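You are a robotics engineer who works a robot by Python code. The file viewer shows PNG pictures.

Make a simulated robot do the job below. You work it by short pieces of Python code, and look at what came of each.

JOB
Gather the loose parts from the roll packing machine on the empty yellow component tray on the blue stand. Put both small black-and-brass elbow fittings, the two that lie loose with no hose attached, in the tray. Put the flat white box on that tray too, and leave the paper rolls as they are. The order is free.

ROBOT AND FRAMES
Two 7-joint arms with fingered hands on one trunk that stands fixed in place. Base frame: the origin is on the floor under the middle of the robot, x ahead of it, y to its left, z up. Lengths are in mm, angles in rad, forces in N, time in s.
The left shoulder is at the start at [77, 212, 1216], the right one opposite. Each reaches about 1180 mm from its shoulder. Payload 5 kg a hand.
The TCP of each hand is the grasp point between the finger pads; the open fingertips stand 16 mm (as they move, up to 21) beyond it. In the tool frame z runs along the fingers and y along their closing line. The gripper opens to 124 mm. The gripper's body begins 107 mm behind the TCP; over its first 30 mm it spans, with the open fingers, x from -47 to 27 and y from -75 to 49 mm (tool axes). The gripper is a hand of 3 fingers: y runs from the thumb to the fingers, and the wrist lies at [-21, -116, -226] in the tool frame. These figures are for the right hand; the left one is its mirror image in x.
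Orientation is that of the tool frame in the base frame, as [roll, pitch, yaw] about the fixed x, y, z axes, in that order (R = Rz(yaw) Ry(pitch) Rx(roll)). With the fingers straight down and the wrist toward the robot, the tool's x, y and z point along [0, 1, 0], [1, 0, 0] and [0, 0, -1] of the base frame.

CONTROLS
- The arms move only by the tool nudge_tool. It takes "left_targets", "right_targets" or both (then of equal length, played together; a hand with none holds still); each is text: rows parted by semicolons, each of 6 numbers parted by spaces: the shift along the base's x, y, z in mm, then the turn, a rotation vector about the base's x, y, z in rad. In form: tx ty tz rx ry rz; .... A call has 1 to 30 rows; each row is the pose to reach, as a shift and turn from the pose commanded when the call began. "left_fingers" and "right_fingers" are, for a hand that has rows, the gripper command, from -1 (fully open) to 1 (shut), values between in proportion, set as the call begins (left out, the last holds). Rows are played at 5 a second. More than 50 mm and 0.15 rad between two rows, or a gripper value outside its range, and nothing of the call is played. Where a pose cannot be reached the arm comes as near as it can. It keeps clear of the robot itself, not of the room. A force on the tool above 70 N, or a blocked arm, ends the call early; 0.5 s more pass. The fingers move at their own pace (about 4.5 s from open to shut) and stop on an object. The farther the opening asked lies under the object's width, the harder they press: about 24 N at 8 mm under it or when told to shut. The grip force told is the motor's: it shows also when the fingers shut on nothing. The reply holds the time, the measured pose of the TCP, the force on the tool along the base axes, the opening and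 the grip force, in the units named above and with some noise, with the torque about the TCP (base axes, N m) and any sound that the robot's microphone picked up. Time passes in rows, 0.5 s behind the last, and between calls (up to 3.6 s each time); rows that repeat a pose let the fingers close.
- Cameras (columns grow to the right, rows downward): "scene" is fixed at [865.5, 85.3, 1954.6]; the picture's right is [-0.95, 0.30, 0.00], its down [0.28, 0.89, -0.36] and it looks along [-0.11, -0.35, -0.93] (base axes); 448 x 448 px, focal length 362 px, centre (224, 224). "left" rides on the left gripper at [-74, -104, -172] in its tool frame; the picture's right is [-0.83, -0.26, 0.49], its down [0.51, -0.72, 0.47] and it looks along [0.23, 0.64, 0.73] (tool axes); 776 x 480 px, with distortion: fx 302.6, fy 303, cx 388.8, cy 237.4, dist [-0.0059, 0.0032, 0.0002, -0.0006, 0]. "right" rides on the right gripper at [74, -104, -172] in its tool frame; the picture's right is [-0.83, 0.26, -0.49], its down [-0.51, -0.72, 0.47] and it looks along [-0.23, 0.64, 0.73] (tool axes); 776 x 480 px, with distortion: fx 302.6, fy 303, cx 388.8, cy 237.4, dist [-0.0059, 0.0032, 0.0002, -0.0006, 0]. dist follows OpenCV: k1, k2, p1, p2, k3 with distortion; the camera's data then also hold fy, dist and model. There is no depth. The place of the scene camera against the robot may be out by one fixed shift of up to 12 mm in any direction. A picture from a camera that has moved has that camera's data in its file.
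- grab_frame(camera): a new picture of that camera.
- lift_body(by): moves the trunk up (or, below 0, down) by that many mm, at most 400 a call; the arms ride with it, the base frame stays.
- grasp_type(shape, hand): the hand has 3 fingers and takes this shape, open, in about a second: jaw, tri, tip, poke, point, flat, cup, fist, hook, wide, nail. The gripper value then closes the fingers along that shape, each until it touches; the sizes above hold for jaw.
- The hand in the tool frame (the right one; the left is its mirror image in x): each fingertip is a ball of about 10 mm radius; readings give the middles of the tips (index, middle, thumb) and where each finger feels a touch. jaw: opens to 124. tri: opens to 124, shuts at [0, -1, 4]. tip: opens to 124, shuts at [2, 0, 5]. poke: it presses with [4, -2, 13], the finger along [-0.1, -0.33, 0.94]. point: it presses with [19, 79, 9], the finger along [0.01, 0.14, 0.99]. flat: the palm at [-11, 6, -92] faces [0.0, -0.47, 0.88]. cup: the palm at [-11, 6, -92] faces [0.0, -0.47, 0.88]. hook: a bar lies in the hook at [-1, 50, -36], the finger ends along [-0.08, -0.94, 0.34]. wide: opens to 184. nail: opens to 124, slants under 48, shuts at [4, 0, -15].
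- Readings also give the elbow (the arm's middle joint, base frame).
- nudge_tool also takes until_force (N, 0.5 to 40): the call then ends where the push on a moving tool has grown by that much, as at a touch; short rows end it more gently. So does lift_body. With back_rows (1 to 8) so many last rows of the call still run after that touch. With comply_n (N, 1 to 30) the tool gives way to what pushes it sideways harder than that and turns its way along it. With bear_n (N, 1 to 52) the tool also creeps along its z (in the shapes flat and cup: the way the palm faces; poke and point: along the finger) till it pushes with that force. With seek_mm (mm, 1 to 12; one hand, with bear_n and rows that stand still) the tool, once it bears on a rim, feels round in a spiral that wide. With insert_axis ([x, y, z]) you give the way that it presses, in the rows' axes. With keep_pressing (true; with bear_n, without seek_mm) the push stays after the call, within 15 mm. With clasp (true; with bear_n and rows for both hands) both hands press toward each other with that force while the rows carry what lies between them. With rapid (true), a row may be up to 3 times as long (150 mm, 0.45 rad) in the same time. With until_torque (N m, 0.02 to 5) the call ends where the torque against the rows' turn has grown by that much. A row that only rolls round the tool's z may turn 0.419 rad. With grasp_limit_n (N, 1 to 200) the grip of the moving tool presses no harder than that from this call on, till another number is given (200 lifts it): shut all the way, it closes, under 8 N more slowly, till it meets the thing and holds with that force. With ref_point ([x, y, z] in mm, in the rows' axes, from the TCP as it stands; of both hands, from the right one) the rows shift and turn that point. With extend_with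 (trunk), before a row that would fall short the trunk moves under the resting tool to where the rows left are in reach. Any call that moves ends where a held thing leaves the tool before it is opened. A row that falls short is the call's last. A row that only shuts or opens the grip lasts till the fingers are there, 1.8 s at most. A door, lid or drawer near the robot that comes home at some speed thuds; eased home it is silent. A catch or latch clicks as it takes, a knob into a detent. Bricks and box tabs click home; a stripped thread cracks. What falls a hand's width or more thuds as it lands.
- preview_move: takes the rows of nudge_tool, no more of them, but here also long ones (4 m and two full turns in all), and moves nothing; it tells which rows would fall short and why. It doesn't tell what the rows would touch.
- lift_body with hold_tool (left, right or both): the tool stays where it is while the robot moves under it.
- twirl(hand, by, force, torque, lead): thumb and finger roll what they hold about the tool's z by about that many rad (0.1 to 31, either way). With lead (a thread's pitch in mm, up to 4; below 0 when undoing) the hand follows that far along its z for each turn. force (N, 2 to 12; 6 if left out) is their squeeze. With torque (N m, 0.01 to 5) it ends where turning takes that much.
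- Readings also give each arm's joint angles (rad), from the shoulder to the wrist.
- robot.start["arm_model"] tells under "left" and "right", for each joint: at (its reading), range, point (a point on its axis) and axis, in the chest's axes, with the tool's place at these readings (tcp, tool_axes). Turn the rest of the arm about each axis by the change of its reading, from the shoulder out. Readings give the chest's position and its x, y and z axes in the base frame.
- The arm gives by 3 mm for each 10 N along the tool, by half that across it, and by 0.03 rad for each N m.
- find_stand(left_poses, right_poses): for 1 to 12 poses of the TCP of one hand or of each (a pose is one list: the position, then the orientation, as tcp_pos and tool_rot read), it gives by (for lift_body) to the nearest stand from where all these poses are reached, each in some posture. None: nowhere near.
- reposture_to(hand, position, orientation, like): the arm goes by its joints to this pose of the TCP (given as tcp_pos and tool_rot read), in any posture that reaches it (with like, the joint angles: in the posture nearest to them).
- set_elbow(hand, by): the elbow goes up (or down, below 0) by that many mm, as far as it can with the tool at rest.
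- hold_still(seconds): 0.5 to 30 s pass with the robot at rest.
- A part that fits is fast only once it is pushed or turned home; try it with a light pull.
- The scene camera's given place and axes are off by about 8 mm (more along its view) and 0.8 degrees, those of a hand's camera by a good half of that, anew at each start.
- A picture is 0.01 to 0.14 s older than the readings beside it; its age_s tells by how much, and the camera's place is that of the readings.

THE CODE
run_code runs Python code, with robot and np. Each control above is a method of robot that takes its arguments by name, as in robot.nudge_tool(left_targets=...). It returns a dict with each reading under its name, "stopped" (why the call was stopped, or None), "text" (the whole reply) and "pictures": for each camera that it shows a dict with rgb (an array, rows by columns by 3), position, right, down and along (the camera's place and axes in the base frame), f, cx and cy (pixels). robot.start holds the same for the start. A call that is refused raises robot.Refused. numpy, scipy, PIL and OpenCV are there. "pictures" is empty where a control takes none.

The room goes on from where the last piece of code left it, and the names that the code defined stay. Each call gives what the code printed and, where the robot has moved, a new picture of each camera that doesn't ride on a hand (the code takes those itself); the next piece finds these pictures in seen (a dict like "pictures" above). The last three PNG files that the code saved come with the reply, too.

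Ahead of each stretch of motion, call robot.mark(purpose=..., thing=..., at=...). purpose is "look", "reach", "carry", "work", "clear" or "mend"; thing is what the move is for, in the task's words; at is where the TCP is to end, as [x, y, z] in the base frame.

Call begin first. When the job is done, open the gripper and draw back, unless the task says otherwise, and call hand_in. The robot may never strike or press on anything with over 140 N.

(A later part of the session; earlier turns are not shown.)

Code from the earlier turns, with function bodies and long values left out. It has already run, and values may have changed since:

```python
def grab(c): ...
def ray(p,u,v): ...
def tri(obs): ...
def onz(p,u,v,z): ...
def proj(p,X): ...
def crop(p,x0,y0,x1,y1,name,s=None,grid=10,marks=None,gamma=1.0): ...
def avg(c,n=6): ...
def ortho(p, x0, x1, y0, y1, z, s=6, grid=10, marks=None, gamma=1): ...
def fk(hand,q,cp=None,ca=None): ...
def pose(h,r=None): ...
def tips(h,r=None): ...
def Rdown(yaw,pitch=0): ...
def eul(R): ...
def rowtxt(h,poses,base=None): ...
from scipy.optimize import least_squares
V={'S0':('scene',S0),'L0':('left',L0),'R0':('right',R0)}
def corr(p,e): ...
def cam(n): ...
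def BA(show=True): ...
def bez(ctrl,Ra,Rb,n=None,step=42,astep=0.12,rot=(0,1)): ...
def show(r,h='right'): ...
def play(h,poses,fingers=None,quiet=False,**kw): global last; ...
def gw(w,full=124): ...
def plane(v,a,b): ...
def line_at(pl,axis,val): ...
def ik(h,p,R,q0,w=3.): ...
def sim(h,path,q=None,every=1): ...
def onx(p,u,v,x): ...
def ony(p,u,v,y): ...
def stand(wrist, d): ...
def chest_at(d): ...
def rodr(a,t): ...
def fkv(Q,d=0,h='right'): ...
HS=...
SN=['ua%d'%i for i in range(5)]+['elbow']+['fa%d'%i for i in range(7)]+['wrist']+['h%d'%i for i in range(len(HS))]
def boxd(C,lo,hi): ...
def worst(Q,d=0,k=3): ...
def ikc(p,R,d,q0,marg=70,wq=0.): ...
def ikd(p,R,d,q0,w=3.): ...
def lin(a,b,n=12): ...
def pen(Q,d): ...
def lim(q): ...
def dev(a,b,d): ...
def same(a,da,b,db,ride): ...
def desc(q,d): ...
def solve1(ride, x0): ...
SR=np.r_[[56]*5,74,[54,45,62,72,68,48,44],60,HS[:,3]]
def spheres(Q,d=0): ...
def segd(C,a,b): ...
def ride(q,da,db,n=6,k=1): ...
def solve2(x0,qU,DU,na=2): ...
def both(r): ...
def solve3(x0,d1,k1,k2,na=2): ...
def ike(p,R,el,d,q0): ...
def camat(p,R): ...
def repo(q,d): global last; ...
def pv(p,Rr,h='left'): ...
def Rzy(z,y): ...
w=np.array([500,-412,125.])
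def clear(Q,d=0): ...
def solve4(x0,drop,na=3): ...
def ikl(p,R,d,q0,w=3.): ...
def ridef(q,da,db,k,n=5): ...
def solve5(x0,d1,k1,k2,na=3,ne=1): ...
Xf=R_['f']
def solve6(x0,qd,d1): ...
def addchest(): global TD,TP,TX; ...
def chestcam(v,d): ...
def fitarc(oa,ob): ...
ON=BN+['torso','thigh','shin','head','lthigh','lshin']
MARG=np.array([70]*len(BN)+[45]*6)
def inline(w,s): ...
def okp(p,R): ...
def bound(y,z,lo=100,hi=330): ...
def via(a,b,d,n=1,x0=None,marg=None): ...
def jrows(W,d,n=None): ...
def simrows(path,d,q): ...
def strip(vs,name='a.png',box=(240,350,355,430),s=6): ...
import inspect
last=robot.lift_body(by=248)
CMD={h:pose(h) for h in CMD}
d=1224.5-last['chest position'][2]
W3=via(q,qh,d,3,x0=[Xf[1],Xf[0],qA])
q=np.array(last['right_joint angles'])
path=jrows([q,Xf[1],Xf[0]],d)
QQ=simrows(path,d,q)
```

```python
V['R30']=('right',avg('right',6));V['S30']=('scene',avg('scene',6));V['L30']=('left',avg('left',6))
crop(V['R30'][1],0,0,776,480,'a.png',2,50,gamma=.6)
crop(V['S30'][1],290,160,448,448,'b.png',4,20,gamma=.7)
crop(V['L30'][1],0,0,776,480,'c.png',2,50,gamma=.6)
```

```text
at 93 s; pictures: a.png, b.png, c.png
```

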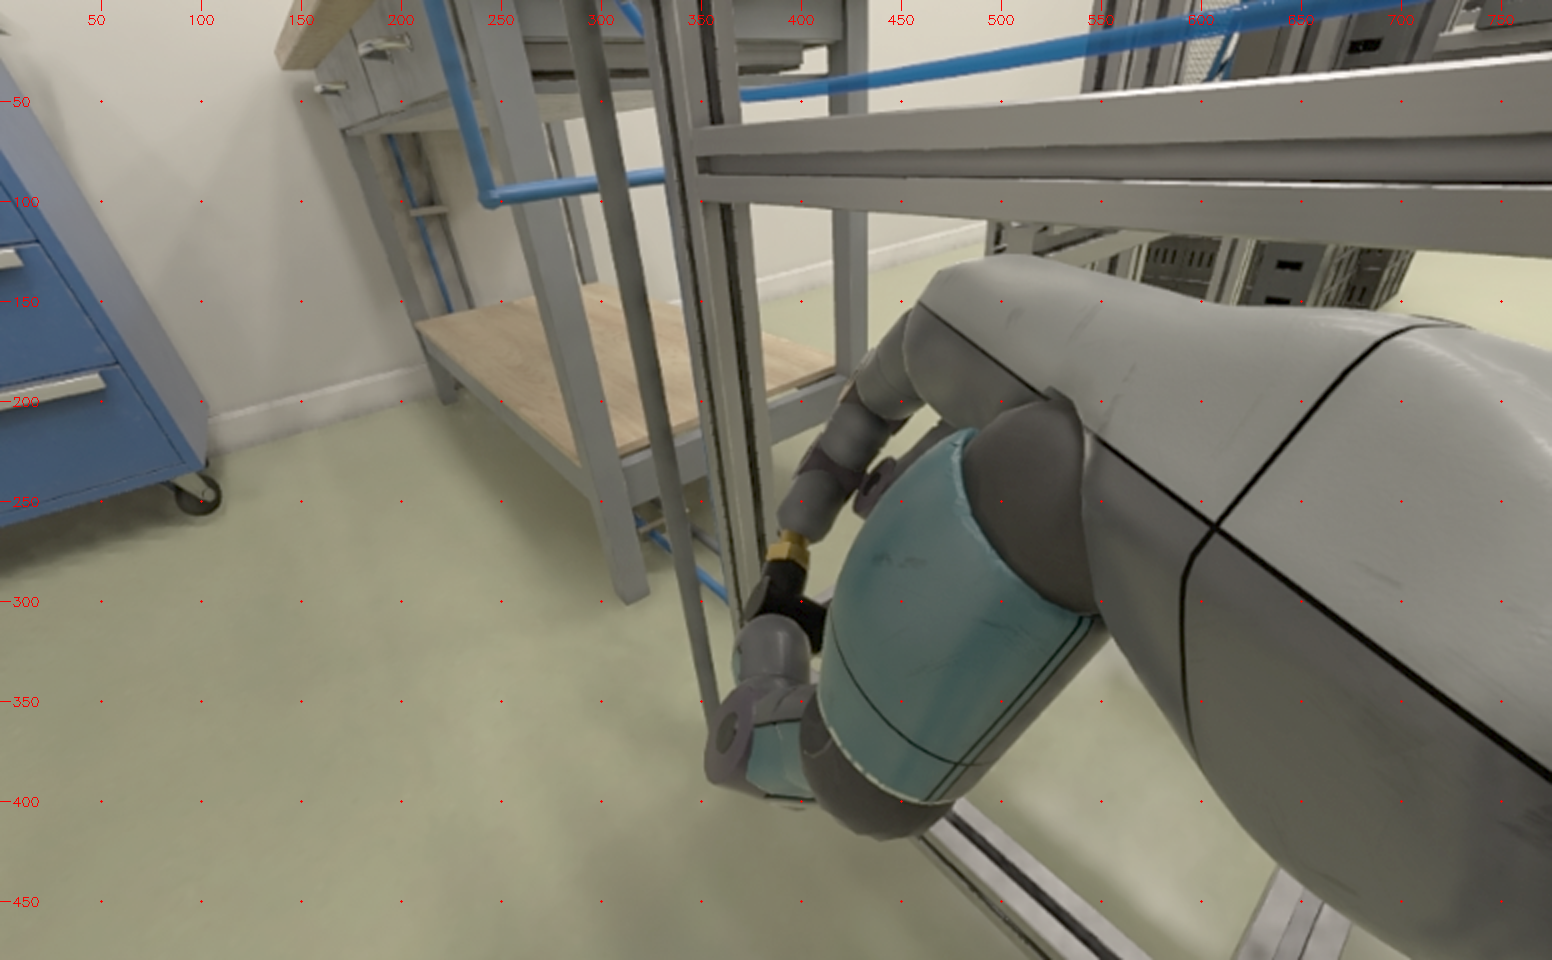

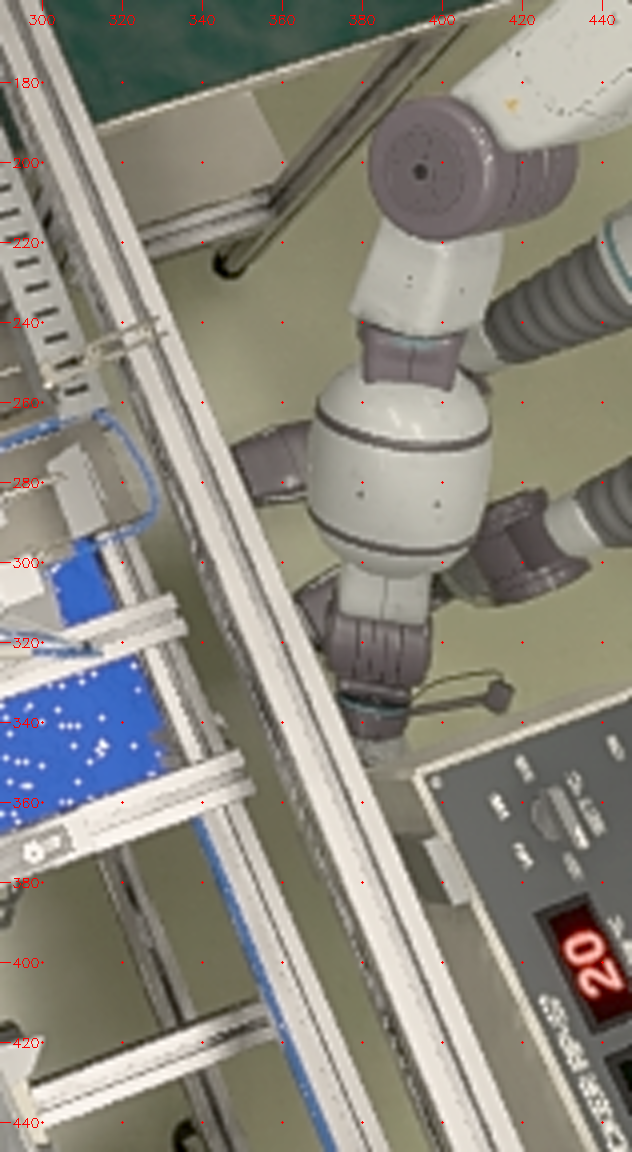

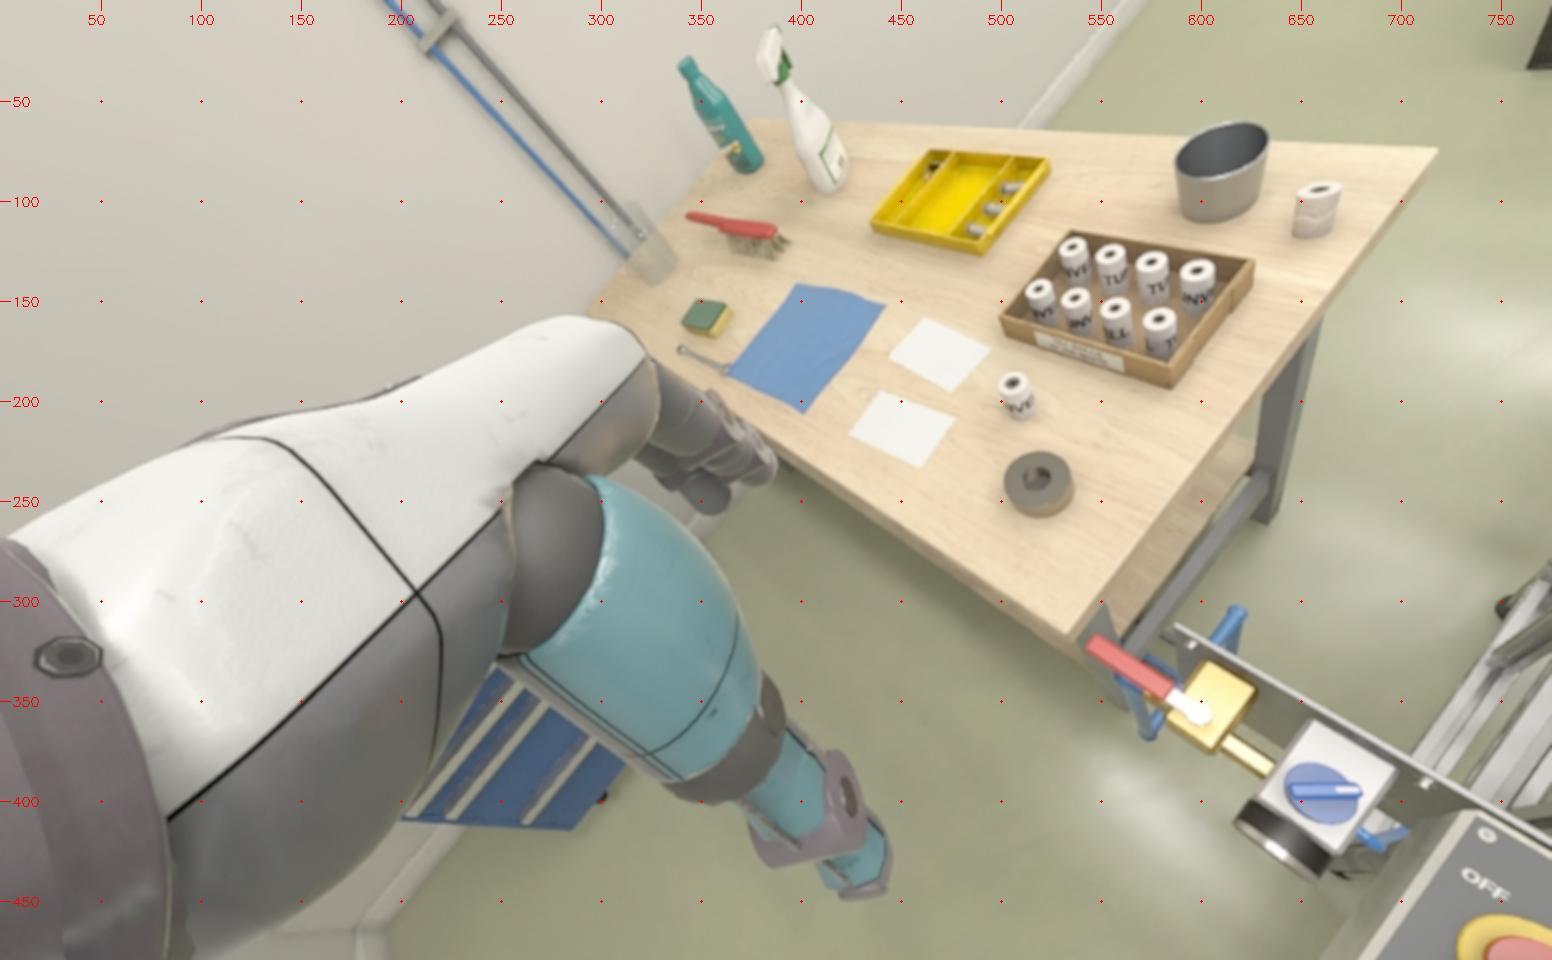

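```python
print(SN,SR)
for nm,a in (('now',q),('Xf1',Xf[1]),('Xf0',Xf[0])):
    C=spheres(a[None],d)[0];print(nm,{n:C[i].round().tolist() for i,n in enumerate(SN) if n in('h9','h10','h11','h5','wrist')},worst(a,d,8))
```

```text
['ua0', 'ua1', 'ua2', 'ua3', 'ua4', 'elbow', 'fa0', 'fa1', 'fa2', 'fa3', 'fa4', 'fa5', 'fa6', 'wrist', 'h0', 'h1', 'h2', 'h3', 'h4', 'h5', 'h6', 'h7', 'h8', 'h9', 'h10', 'h11'] [56. 56. 56. 56. 56. 74. 54. 45. 62. 72. 68. 48. 44. 60. 42. 42. 42. 36.
 27. 20. 18. 18. 13. 13. 28. 15.]
now {'wrist': [294.0, 126.0, 629.0], 'h5': [305.0, 294.0, 527.0], 'h9': [318.0, 322.0, 519.0], 'h10': [239.0, 219.0, 651.0], 'h11': [270.0, 199.0, 634.0]} ['machine/h3@0:59', 'gusset/h1@0:66', 'torso/ua2@0:92', 'table/elbow@0:103', 'thigh/elbow@0:128', 'lthigh/fa4@0:133', 'lshin/wrist@0:141', 'head/ua0@0:144']
Xf1 {'wrist': [312.0, 17.0, 702.0], 'h5': [223.0, 94.0, 544.0], 'h9': [215.0, 118.0, 524.0], 'h10': [209.0, 54.0, 698.0], 'h11': [247.0, 53.0, 684.0]} ['toprail/elbow@0:69', 'machine/fa3@0:70', 'lshin/h9@0:78', 'lthigh/h9@0:80', 'leg1/fa0@0:85', 'table/fa0@0:95', 'duct2/elbow@0:105', 'gusset/h2@0:111']
Xf0 {'wrist': [328.0, -137.0, 1032.0], 'h5': [203.0, -40.0, 915.0], 'h9': [187.0, -14.0, 906.0], 'h10': [218.0, -136.0, 1042.0], 'h11': [253.0, -120.0, 1029.0]} ['toprail/wrist@0:81', 'machine/wrist@0:97', 'bin/elbow@0:110', 'duct2/wrist@0:115', 'leg1/fa4@0:122', 'torso/h8@0:131', 'ctrl/h6@0:136', 'table/fa3@0:144']
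at 93 s; pictures: none, as the robot has not moved
```

```python
print(dict(zip(ON,MARG)))
def f(x):
    W=[q]+list(x.reshape(-1,7));r=[]
    for u,v in zip(W[:-1],W[1:]):
        Q=lin(u,v,14);D=clear(Q,d)
        r+=[.7*pen(Q,d),10*(v-u),np.maximum(0,np.array(dev(u,v,d))-[120,10]),.3*np.maximum(0,140-D[:,-12:,-6:].min((1,2)))]
    p=fkv(W[-1],d)[0][0]
    return np.concatenate(r+[lim(a) for a in W[1:]]+[[.3*(p[2]-900)]])
s=least_squares(f,np.r_[Xf[1],Xf[0]],max_nfev=80);Wn=[q]+list(s.x.reshape(-1,7))
for u,v in zip(Wn[:-1],Wn[1:]): print(desc(v,d),worst(lin(u,v,25),d,5),np.round(dev(u,v,d)),clear(lin(u,v,25),d)[:,-12:,-6:].min())
```

```text
{'toprail': np.int64(70), 'machine': np.int64(70), 'duct': np.int64(70), 'duct2': np.int64(70), 'hoses': np.int64(70), 'beam': np.int64(70), 'gantry': np.int64(70), 'gantry2': np.int64(70), 'leg1': np.int64(70), 'leg2': np.int64(70), 'lowrail': np.int64(70), 'table': np.int64(70), 'bin': np.int64(70), 'carton': np.int64(70), 'stand': np.int64(70), 'tray': np.int64(70), 'floor': np.int64(70), 'unknown': np.int64(20), 'ctrl': np.int64(70), 'tshelf': np.int64(70), 'tleg': np.int64(70), 'tleg2': np.int64(70), 'gusset': np.int64(70), 'cross': np.int64(70), 'farrail': np.int64(70), 'post': np.int64(70), 'torso': np.int64(45), 'thigh': np.int64(45), 'shin': np.int64(45), 'head': np.int64(45), 'lthigh': np.int64(45), 'lshin': np.int64(45)}
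[ 0.75  0.18 -1.86  1.17  0.62 -0.52  0.75] tcp [298. 153. 445.] z [-0.38 -0.06 -0.92] el [ 271. -265.  970.] wr [329.  67. 683.] ['machine/h3@0:59', 'gusset/h1@0:66', 'table/elbow@20:78', 'torso/ua2@0:92', 'toprail/fa2@24:109'] [23.  0.] 138.71121272344863
[ 1.    0.85 -1.79  2.27  1.02 -0.38  1.09] tcp [203.  84. 892.] z [-0.69  0.54 -0.48] el [ 262. -550. 1139.] wr [ 281. -125. 1015.] ['table/fa1@9:67', 'toprail/fa3@11:67', 'ctrl/h6@20:69', 'gusset/h6@13:69', 'machine/fa3@9:72'] [10.  0.] 136.52650692306955
at 93 s; pictures: none, as the robot has not moved
```

```python
try:
    repo(Wn[1],d)
    q=np.array(last['right_joint angles']);w=worst(lin(q,Wn[2],25),d,4);print(w)
    if last['stopped'] is None and last['right_gripper_width']>24 and clear(lin(q,Wn[2],25),d).min()>45:
        repo(Wn[2],d)
except robot.Refused as e: print('refused',e)
q=np.array(last['right_joint angles']);d=1224.5-last['chest position'][2]
V['R31']=('right',avg('right',4));strip(['R27','R30','R31'])
```

```text
t 95.3 stopped None
   right_tcp_pos: [299.2, 152.7, 445.8]
   right_tool_rot: [-2.827, -0.245, 2.364]
   right_ft_force: [-1.1, -0.1, 0.5]
   right_ft_torque: [0.02, -0.01, -0.01]
   right_gripper_width: 28.4
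   right_finger_force: 5.9
   right_shape: nail
   right_fingertips: [[4.0, 22.3, -14.2], [-13.0, -1.6, -71.3], [4.1, -25.7, -16.1]]
   right_touch: [[3.2, 16.3, -14.8], -, [3.5, -17.9, -13.8]]
   right_joint angles: [0.719, 0.195, -1.794, 1.176, 0.614, -0.546, 0.681]
   right_elbow: [259.1, -270.8, 961.9]
   chest position: [-6.2, 0.0, 1373.8]
['table/fa0@5:65', 'toprail/fa3@11:67', 'gusset/h6@13:67', 'ctrl/h6@20:68']
t 98.2 stopped None
   right_tcp_pos: [202.6, 85.1, 892.8]
   right_tool_rot: [-2.631, -0.984, 1.886]
   right_ft_force: [-0.3, 0.3, -1.1]
   right_ft_torque: [-0.02, 0.0, 0.01]
   right_gripper_width: 28.0
   right_finger_force: 6.0
   right_shape: nail
   right_fingertips: [[4.6, 23.2, -15.0], [-13.0, -1.6, -71.3], [4.9, -26.0, -15.7]]
   right_touch: [[4.3, 16.1, -14.3], -, [4.4, -17.8, -13.6]]
   right_joint angles: [0.972, 0.86, -1.756, 2.274, 1.033, -0.408, 1.065]
   right_elbow: [253.2, -547.8, 1132.8]
   chest position: [-6.3, 0.0, 1374.2]
at 98 s; pictures: scene, a.png
```

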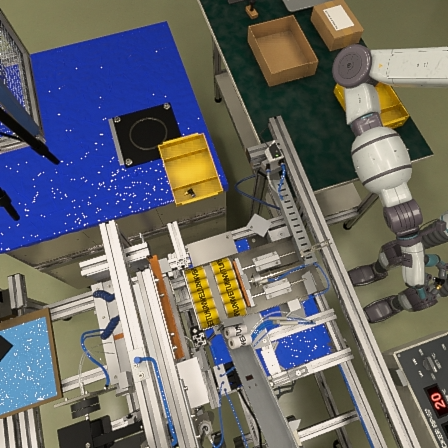

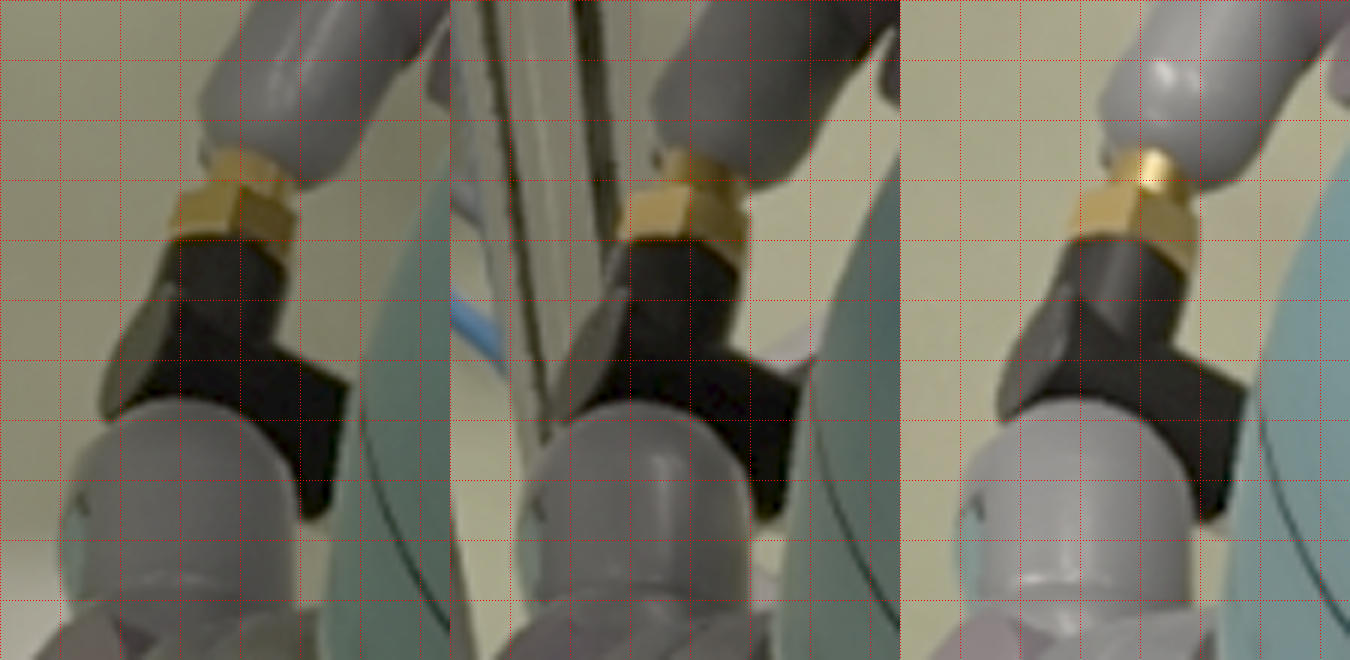

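```python
p0,R0_=CMD['right']
path=bez([p0,[260,0,1150],[560,-300,1200],[805,-645,1150],[805,-645,880]],R0_,Rdown(3),step=47,rot=(0,0.9))
QQ=simrows(path,d,q)
for a in QQ[::3]: print('   ',desc(a,d),worst(a,d,2))
print(robot.preview_move(right_targets=rowtxt('right',path,CMD['right']))['text'])
```

```text
27 rows -> [ 1.25  0.98 -1.37  0.89  1.66 -0.63 -0.26] tcp [ 805. -645.  880.] z [ 0. -0. -1.] el [ 277. -591. 1244.] wr [ 690. -672. 1106.] ['tray/h9@26:29', 'stand/h9@26:72', 'ctrl/h6@0:88', 'duct/h10@26:94']
    [ 0.97  0.88 -1.74  2.3   1.02 -0.44  1.1 ] tcp [207.  79. 907.] z [-0.68  0.54 -0.5 ] el [ 251. -558. 1139.] wr [ 282. -129. 1032.] ['ctrl/h6@0:88', 'toprail/wrist@0:125']
    [ 1.15  1.05 -1.63  2.48  1.12 -0.61  1.17] tcp [ 254.   22. 1004.] z [-0.61  0.52 -0.6 ] el [ 238. -608. 1222.] wr [ 307. -176. 1155.] ['toprail/h3@0:110', 'machine/h3@0:129']
    [ 1.33  1.24 -1.49  2.48  1.46 -0.75  0.96] tcp [ 331.  -67. 1077.] z [-0.52  0.48 -0.71] el [ 186. -654. 1301.] wr [ 358. -248. 1253.] ['toprail/h7@0:107', 'duct2/h7@0:123']
    [ 1.44  1.36 -1.4   2.34  1.67 -0.9   0.73] tcp [ 418. -167. 1118.] z [-0.43  0.42 -0.8 ] el [ 142. -673. 1339.] wr [ 418. -327. 1315.] ['duct2/h7@0:126', 'toprail/h8@0:129']
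    [ 1.49  1.4  -1.36  2.14  1.71 -1.01  0.55] tcp [ 508. -272. 1135.] z [-0.33  0.35 -0.88] el [ 129. -677. 1350.] wr [ 480. -407. 1348.] ['duct2/h8@0:135', 'duct/h7@0:150']
    [ 1.51  1.37 -1.36  1.89  1.66 -1.04  0.37] tcp [ 597. -378. 1131.] z [-0.23  0.26 -0.94] el [ 141. -674. 1350.] wr [ 542. -485. 1355.] ['duct/h8@0:109', 'duct2/h9@0:141']
    [ 1.5   1.3  -1.37  1.62  1.59 -1.    0.2 ] tcp [ 682. -484. 1103.] z [-0.14  0.17 -0.98] el [ 171. -664. 1341.] wr [ 602. -561. 1332.] ['duct/h9@0:97', 'duct2/h9@0:165']
    [ 1.44  1.19 -1.39  1.32  1.53 -0.85  0.05] tcp [ 758. -581. 1040.] z [-0.04  0.06 -1.  ] el [ 214. -644. 1319.] wr [ 654. -625. 1268.] ['duct/h5@0:129', 'tray/h8@0:188']
    [ 1.31  1.04 -1.39  0.99  1.6  -0.67 -0.17] tcp [ 802. -641.  926.] z [ 0. -0. -1.] el [ 264. -607. 1267.] wr [ 688. -668. 1151.] ['tray/h9@0:74', 'duct/h10@0:107']
every row is in reach
right fingertips at the last pose, as now bent (base frame): [[828.0, -639.0, 895.0], [804.0, -658.0, 951.0], [779.0, -642.0, 896.0]]
at 98 s; pictures: scene
```

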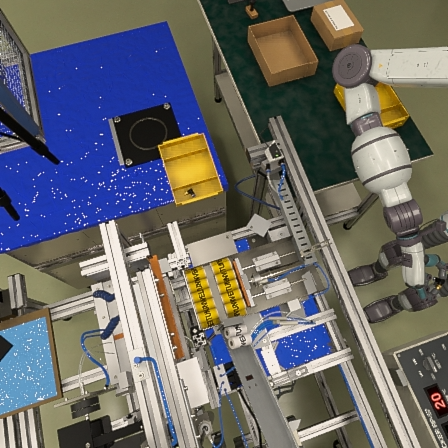

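```python
play('right',path)
V['R32']=('right',avg('right',6))
C=cam('R32')
pts=[(875,-450,825),(707,-449,827),(705,-674,855),(873,-675,855),(873,-618,848),(706,-618,848),(805,-650,824)]
mk=[proj(C,np.array(p,float)) for p in pts];print(mk)
crop(V['R32'][1],150,150,560,480,'a.png',3,20,marks=[np.ravel(m) for m in mk],gamma=.8)
```

```text
t 104.2 stopped None
   right_tcp_pos: [804.4, -643.0, 880.5]
   right_tool_rot: [-3.139, -0.003, 1.622]
   right_ft_force: [0.2, 0.4, 0.2]
   right_ft_torque: [-0.02, 0.0, 0.0]
   right_gripper_width: 27.9
   right_finger_force: 5.8
   right_shape: nail
   right_fingertips: [[4.6, 23.2, -15.0], [-13.0, -1.6, -71.3], [2.5, -26.5, -15.4]]
   right_touch: [[4.0, 16.0, -14.9], -, [3.1, -17.5, -13.5]]
   right_joint angles: [1.286, 0.991, -1.421, 0.901, 1.681, -0.613, -0.251]
   right_elbow: [278.6, -590.0, 1248.1]
   right joints allow a turn about the tool's z of: [0.0, -0.524]
   chest position: [-6.3, -0.1, 1374.0]
[array([[185.63702699, 126.75240357]]), array([[-100.00482183,  297.54108183]]), array([[350.74151049, 499.16173287]]), array([[425.63704016, 260.60357112]]), array([[368.77147376, 228.87389791]]), array([[253.40888216, 453.61843916]]), array([[358.69378955, 323.74003444]])]
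at 104 s; pictures: scene, a.png
```

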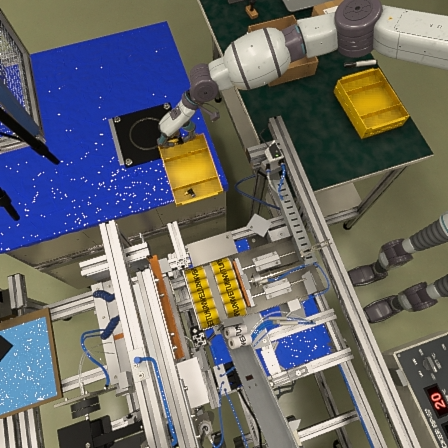

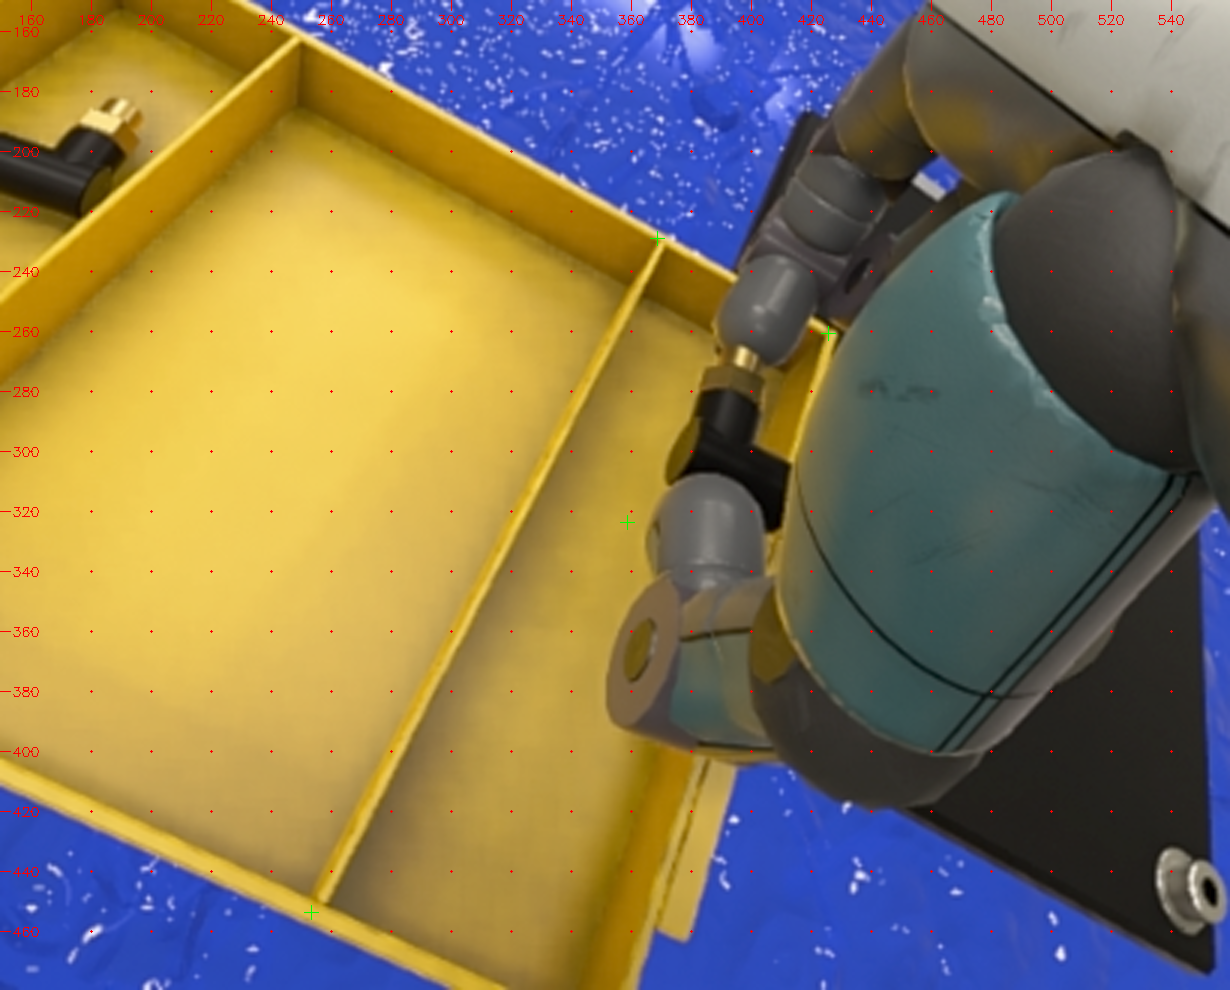

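```python
R=Rdown(3)
path=[(np.array([804.5,-645,z]),R) for z in (870,855,840,832,827,824,822)]
play('right',path,until_force=1.8)
V['R33']=('right',avg('right',6))
crop(V['R33'][1],280,200,500,400,'a.png',5,20,gamma=.7)
```

```text
t 107.3 stopped None
   right_tcp_pos: [805.8, -644.2, 821.7]
   right_tool_rot: [-3.139, -0.003, 1.622]
   right_ft_force: [0.2, 0.2, -1.0]
   right_ft_torque: [-0.03, -0.03, 0.02]
   right_gripper_width: 28.0
   right_finger_force: 6.0
   right_shape: nail
   right_fingertips: [[3.7, 23.9, -14.2], [-13.0, -1.6, -71.3], [2.5, -26.5, -15.4]]
   right_touch: [[3.8, 16.8, -14.0], -, [2.8, -17.7, -14.2]]
   right_joint angles: [1.199, 0.908, -1.356, 0.761, 1.745, -0.574, -0.382]
   right_elbow: [296.1, -567.1, 1212.8]
   right joints allow a turn about the tool's z of: [0.0, -0.349]
   chest position: [-6.4, -0.1, 1374.0]
at 107 s; pictures: scene, a.png
```

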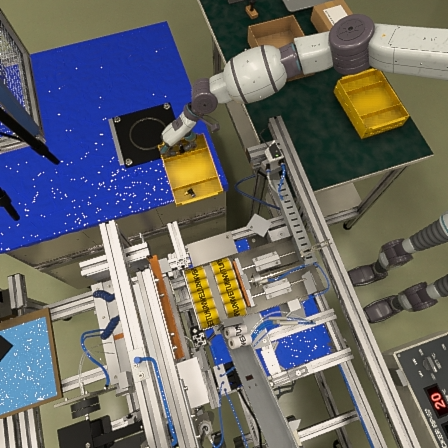

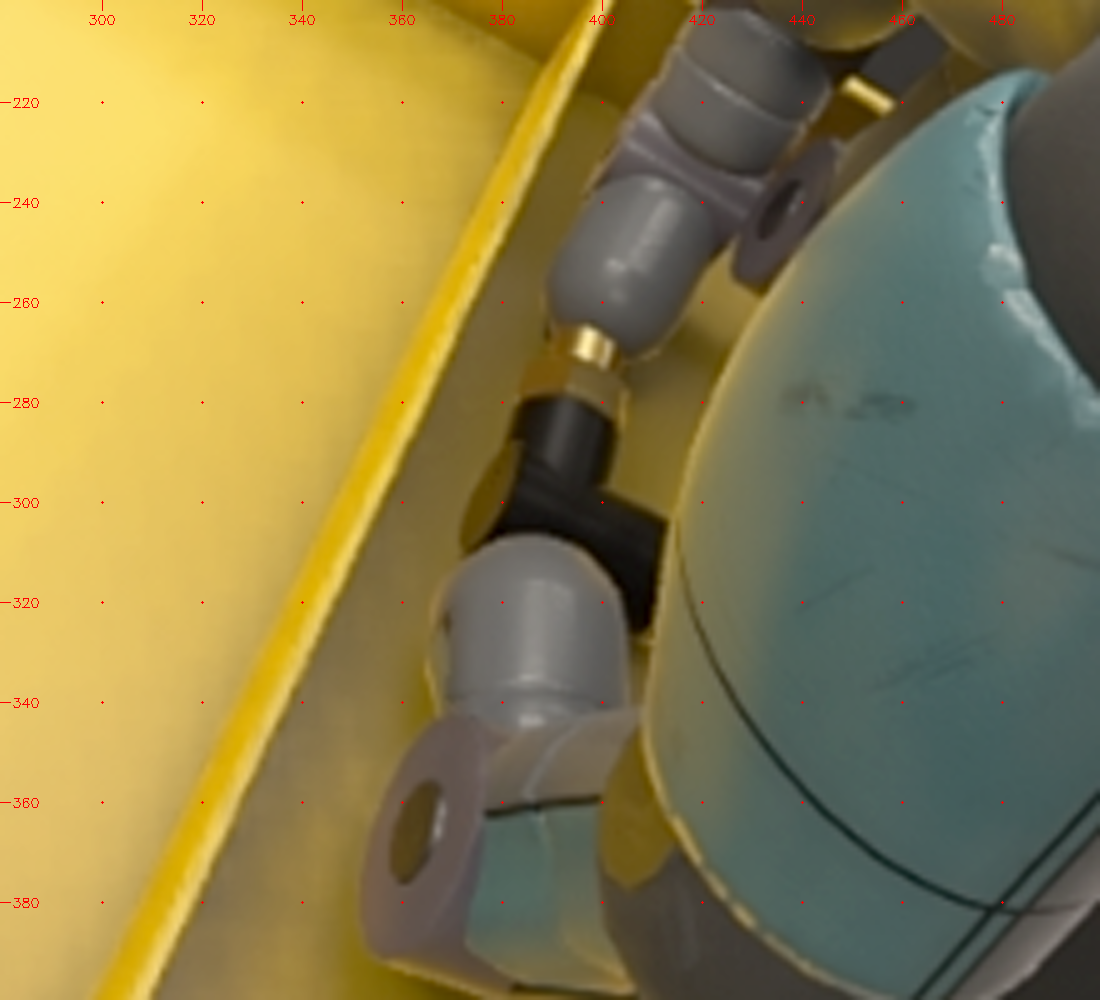

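```python
robot.mark(purpose='clear',thing='second elbow fitting',at=[800,-635,910])
p=CMD['right'][0]
path=[(p,R),(p+[0,0,1],R),(p+[0,0,3],R),(p+[0,0,12],R),(p+[0,0,32],R),(np.array([803,-641,885.]),R),(np.array([800,-635,910.]),R)]
play('right',path,fingers=gw(42))
V['R34']=('right',avg('right',6))
crop(V['R34'][1],0,80,560,480,'a.png',2,40,gamma=.8)
crop(V['L17'][1],450,50,620,200,'b.png',7,10,gamma=.8)
crop(V['S0'][1],140,320,240,430,'c.png',10,10)
```

```text
t 110.0 stopped None
   right_tcp_pos: [800.8, -633.6, 911.5]
   right_tool_rot: [-3.14, 0.003, 1.623]
   right_ft_force: [0.1, -0.4, 0.0]
   right_ft_torque: [0.02, -0.01, -0.01]
   right_gripper_width: 43.1
   right_finger_force: 0.0
   right_shape: nail
   right_fingertips: [[3.1, 30.8, -14.2], [-12.8, -3.8, -57.0], [1.7, -32.6, -17.8]]
   right_joint angles: [1.325, 1.037, -1.428, 0.995, 1.611, -0.642, -0.159]
   right_elbow: [264.4, -604.7, 1266.5]
   right joints allow a turn about the tool's z of: [2.094, -0.698]
   chest position: [-6.3, 0.2, 1373.7]
at 110 s; pictures: scene, a.png, b.png, c.png
```

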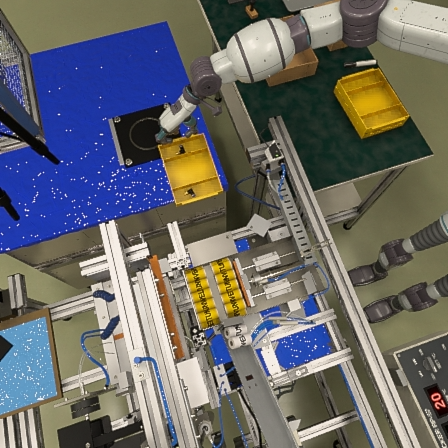

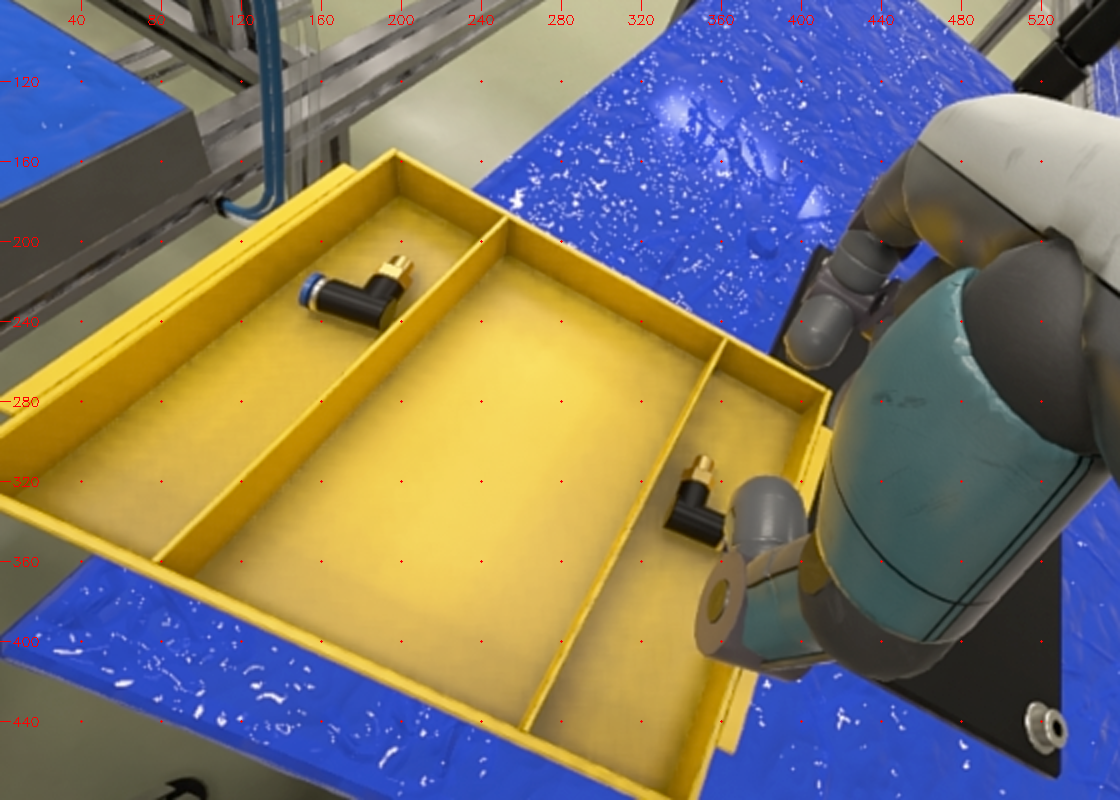

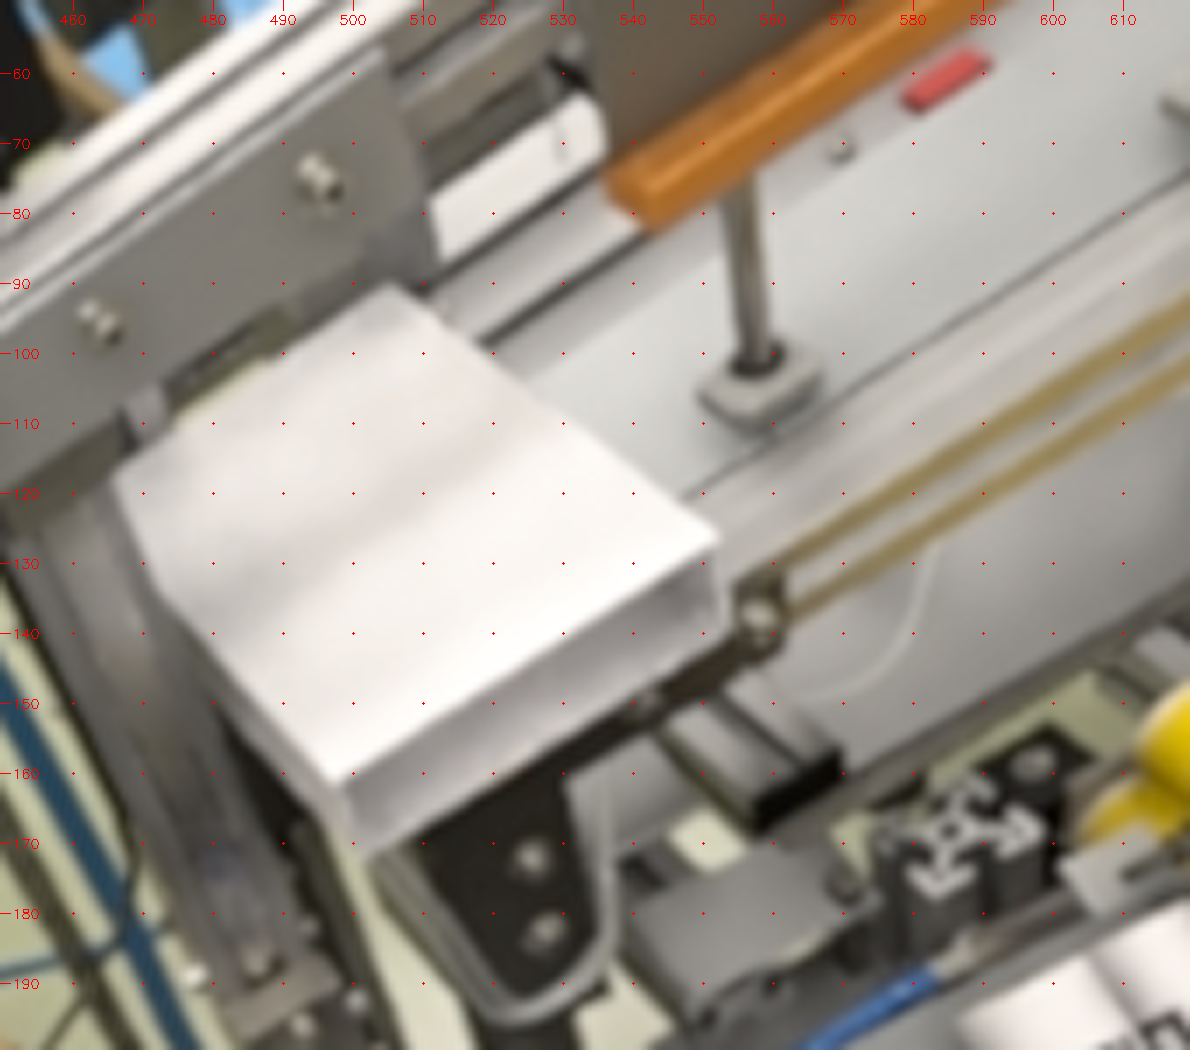

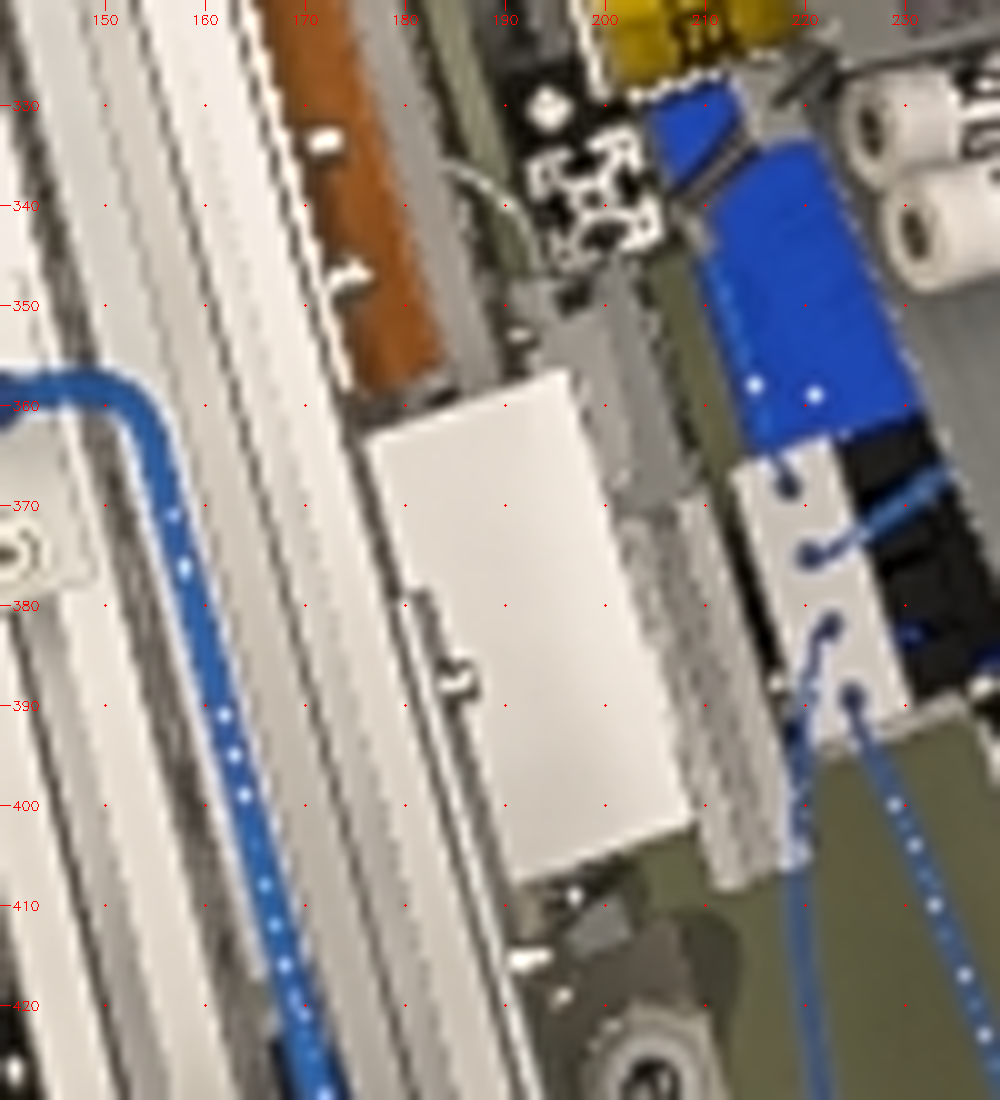

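```python
C=cam('L17');print(C['position'])
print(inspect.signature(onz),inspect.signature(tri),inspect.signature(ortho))
for uv in [(505,90),(552,126),(498,161),(466,117),(472,133)]: print(uv,np.round(onz(C,uv,1063),1))
for uv in [(502,172),(554,140)]: print(uv,np.round(onx(C,uv,932),1))
for k in V:
    c=cam(k);X=np.array([950,100,1050.])
    if (X-c['position'])@c['along']>0:
        u=proj(c,X)[0];h_,w_=V[k][1]['rgb'].shape[:2]
        if 0<u[0]<w_ and 0<u[1]<h_: print(k,u.round(),np.round(c['position']))
crop(V['L17'][1],350,0,700,300,'a.png',4,20,gamma=.8)
```

```text
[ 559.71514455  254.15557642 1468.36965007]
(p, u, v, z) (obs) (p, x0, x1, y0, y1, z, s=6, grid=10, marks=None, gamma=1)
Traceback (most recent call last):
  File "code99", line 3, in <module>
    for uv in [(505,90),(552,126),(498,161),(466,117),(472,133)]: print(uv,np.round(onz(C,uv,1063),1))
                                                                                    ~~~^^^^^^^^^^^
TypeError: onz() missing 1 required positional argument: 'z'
at 110 s; pictures: none, as the robot has not moved
```

```python
for uv in [(505,90),(552,126),(498,161),(466,117),(472,133)]: print(uv,np.round(onz(C,*uv,1063),1))
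for uv in [(502,172),(554,140)]: print(uv,np.round(onx(C,*uv,932),1))
for k in V:
    c=cam(k);X=np.array([950,100,1050.])
    if (X-c['position'])@c['along']>0:
        u=proj(c,X)[0];h_,w_=V[k][1]['rgb'].shape[:2]
        if 0<u[0]<w_ and 0<u[1]<h_: print(k,u.round(),np.round(c['position']))
crop(V['L17'][1],350,0,700,300,'a.png',4,20,gamma=.8)
print(HS)
```

```text
(505, 90) [1082.2   54.8 1063. ]
(552, 126) [ 935.3   53.8 1063. ]
(498, 161) [ 933.5  151.9 1063. ]
(466, 117) [1081.4  141.1 1063. ]
(472, 133) [1030.7  152.9 1063. ]
(502, 172) [ 932.   152.1 1034.9]
(554, 140) [ 932.    55.4 1034.4]
S0 [196. 380.] [ 871.   88. 1955.]
L0 [370. 271.] [ 653.  -72. 1432.]
L1 [370. 272.] [ 654.  -72. 1431.]
S1 [196. 380.] [ 871.   88. 1955.]
L2 [370. 271.] [ 653.  -72. 1432.]
L3 [370. 271.] [ 653.  -72. 1432.]
L4 [370. 271.] [ 653.  -72. 1432.]
L5 [370. 271.] [ 653.  -72. 1432.]
S5 [196. 380.] [ 871.   88. 1955.]
R8 [573.  48.] [ 764. -374. 1038.]
L8 [370. 271.] [ 654.  -72. 1432.]
S8 [196. 380.] [ 871.   88. 1955.]
R9 [588.  25.] [ 770. -372. 1014.]
L9 [370. 271.] [ 653.  -72. 1432.]
S9 [196. 380.] [ 871.   88. 1955.]
R10 [607.  10.] [ 770. -364. 1019.]
R11 [585.  35.] [ 768. -364. 1047.]
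L11 [370. 271.] [ 653.  -72. 1432.]
R12 [585.  35.] [ 768. -364. 1047.]
R13 [585.  35.] [ 768. -364. 1047.]
L13 [370. 271.] [ 653.  -72. 1432.]
L14 [369. 271.] [ 654.  -72. 1431.]
S15 [196. 380.] [ 871.   88. 1955.]
S16 [196. 380.] [ 871.   88. 1955.]
L16 [370. 271.] [ 653.  -72. 1432.]
S17 [196. 380.] [ 871.   88. 1955.]
L17 [522. 143.] [ 560.  254. 1468.]
R18 [616. 313.] [ 322. -373. 1259.]
S18 [196. 380.] [ 871.   88. 1955.]
S19 [196. 380.] [ 871.   88. 1955.]
S20 [196. 380.] [ 871.   88. 1955.]
S21 [196. 380.] [ 871.   88. 1955.]
S22 [196. 380.] [ 871.   88. 1955.]
S23 [196. 380.] [ 871.   88. 1955.]
S30 [196. 380.] [ 871.   88. 1955.]
[[ -21.  -83. -181.   42.]
 [ -12.  -45. -140.   42.]
 [  -8.  -10. -115.   42.]
 [  -5.   22.  -95.   36.]
 [  -8.  -58.  -85.   27.]
 [   0.  -48.  -42.   20.]
 [   5.   52.  -50.   18.]
 [ -15.   40.  -55.   18.]
 [   5.   25.  -20.   13.]
 [   3.  -25.  -20.   13.]
 [  74. -104. -172.   28.]
 [  35.  -95. -178.   15.]]
at 110 s; pictures: a.png
```

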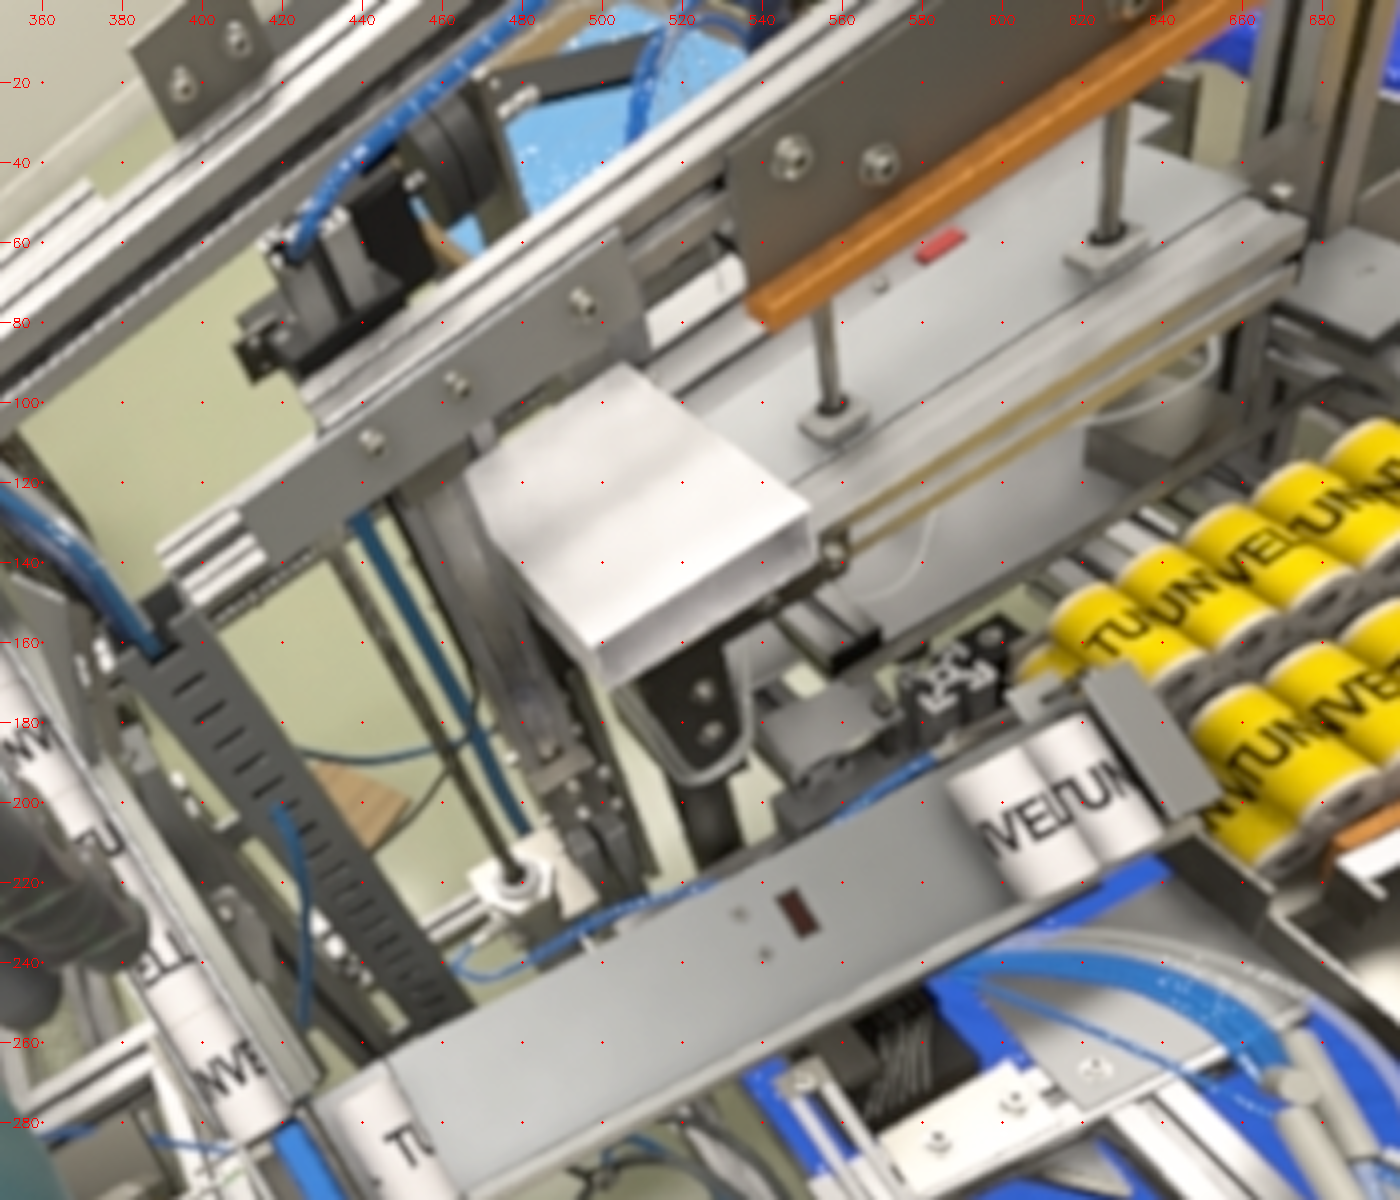

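```python
crop(V['L16'][1],300,190,460,330,'a.png',8,10,gamma=.8)
crop(V['R18'][1],560,240,700,360,'b.png',8,10,gamma=.8)
crop(V['R8'][1],500,0,660,130,'c.png',8,10,gamma=.8)
```

```text
at 110 s; pictures: a.png, b.png, c.png
```

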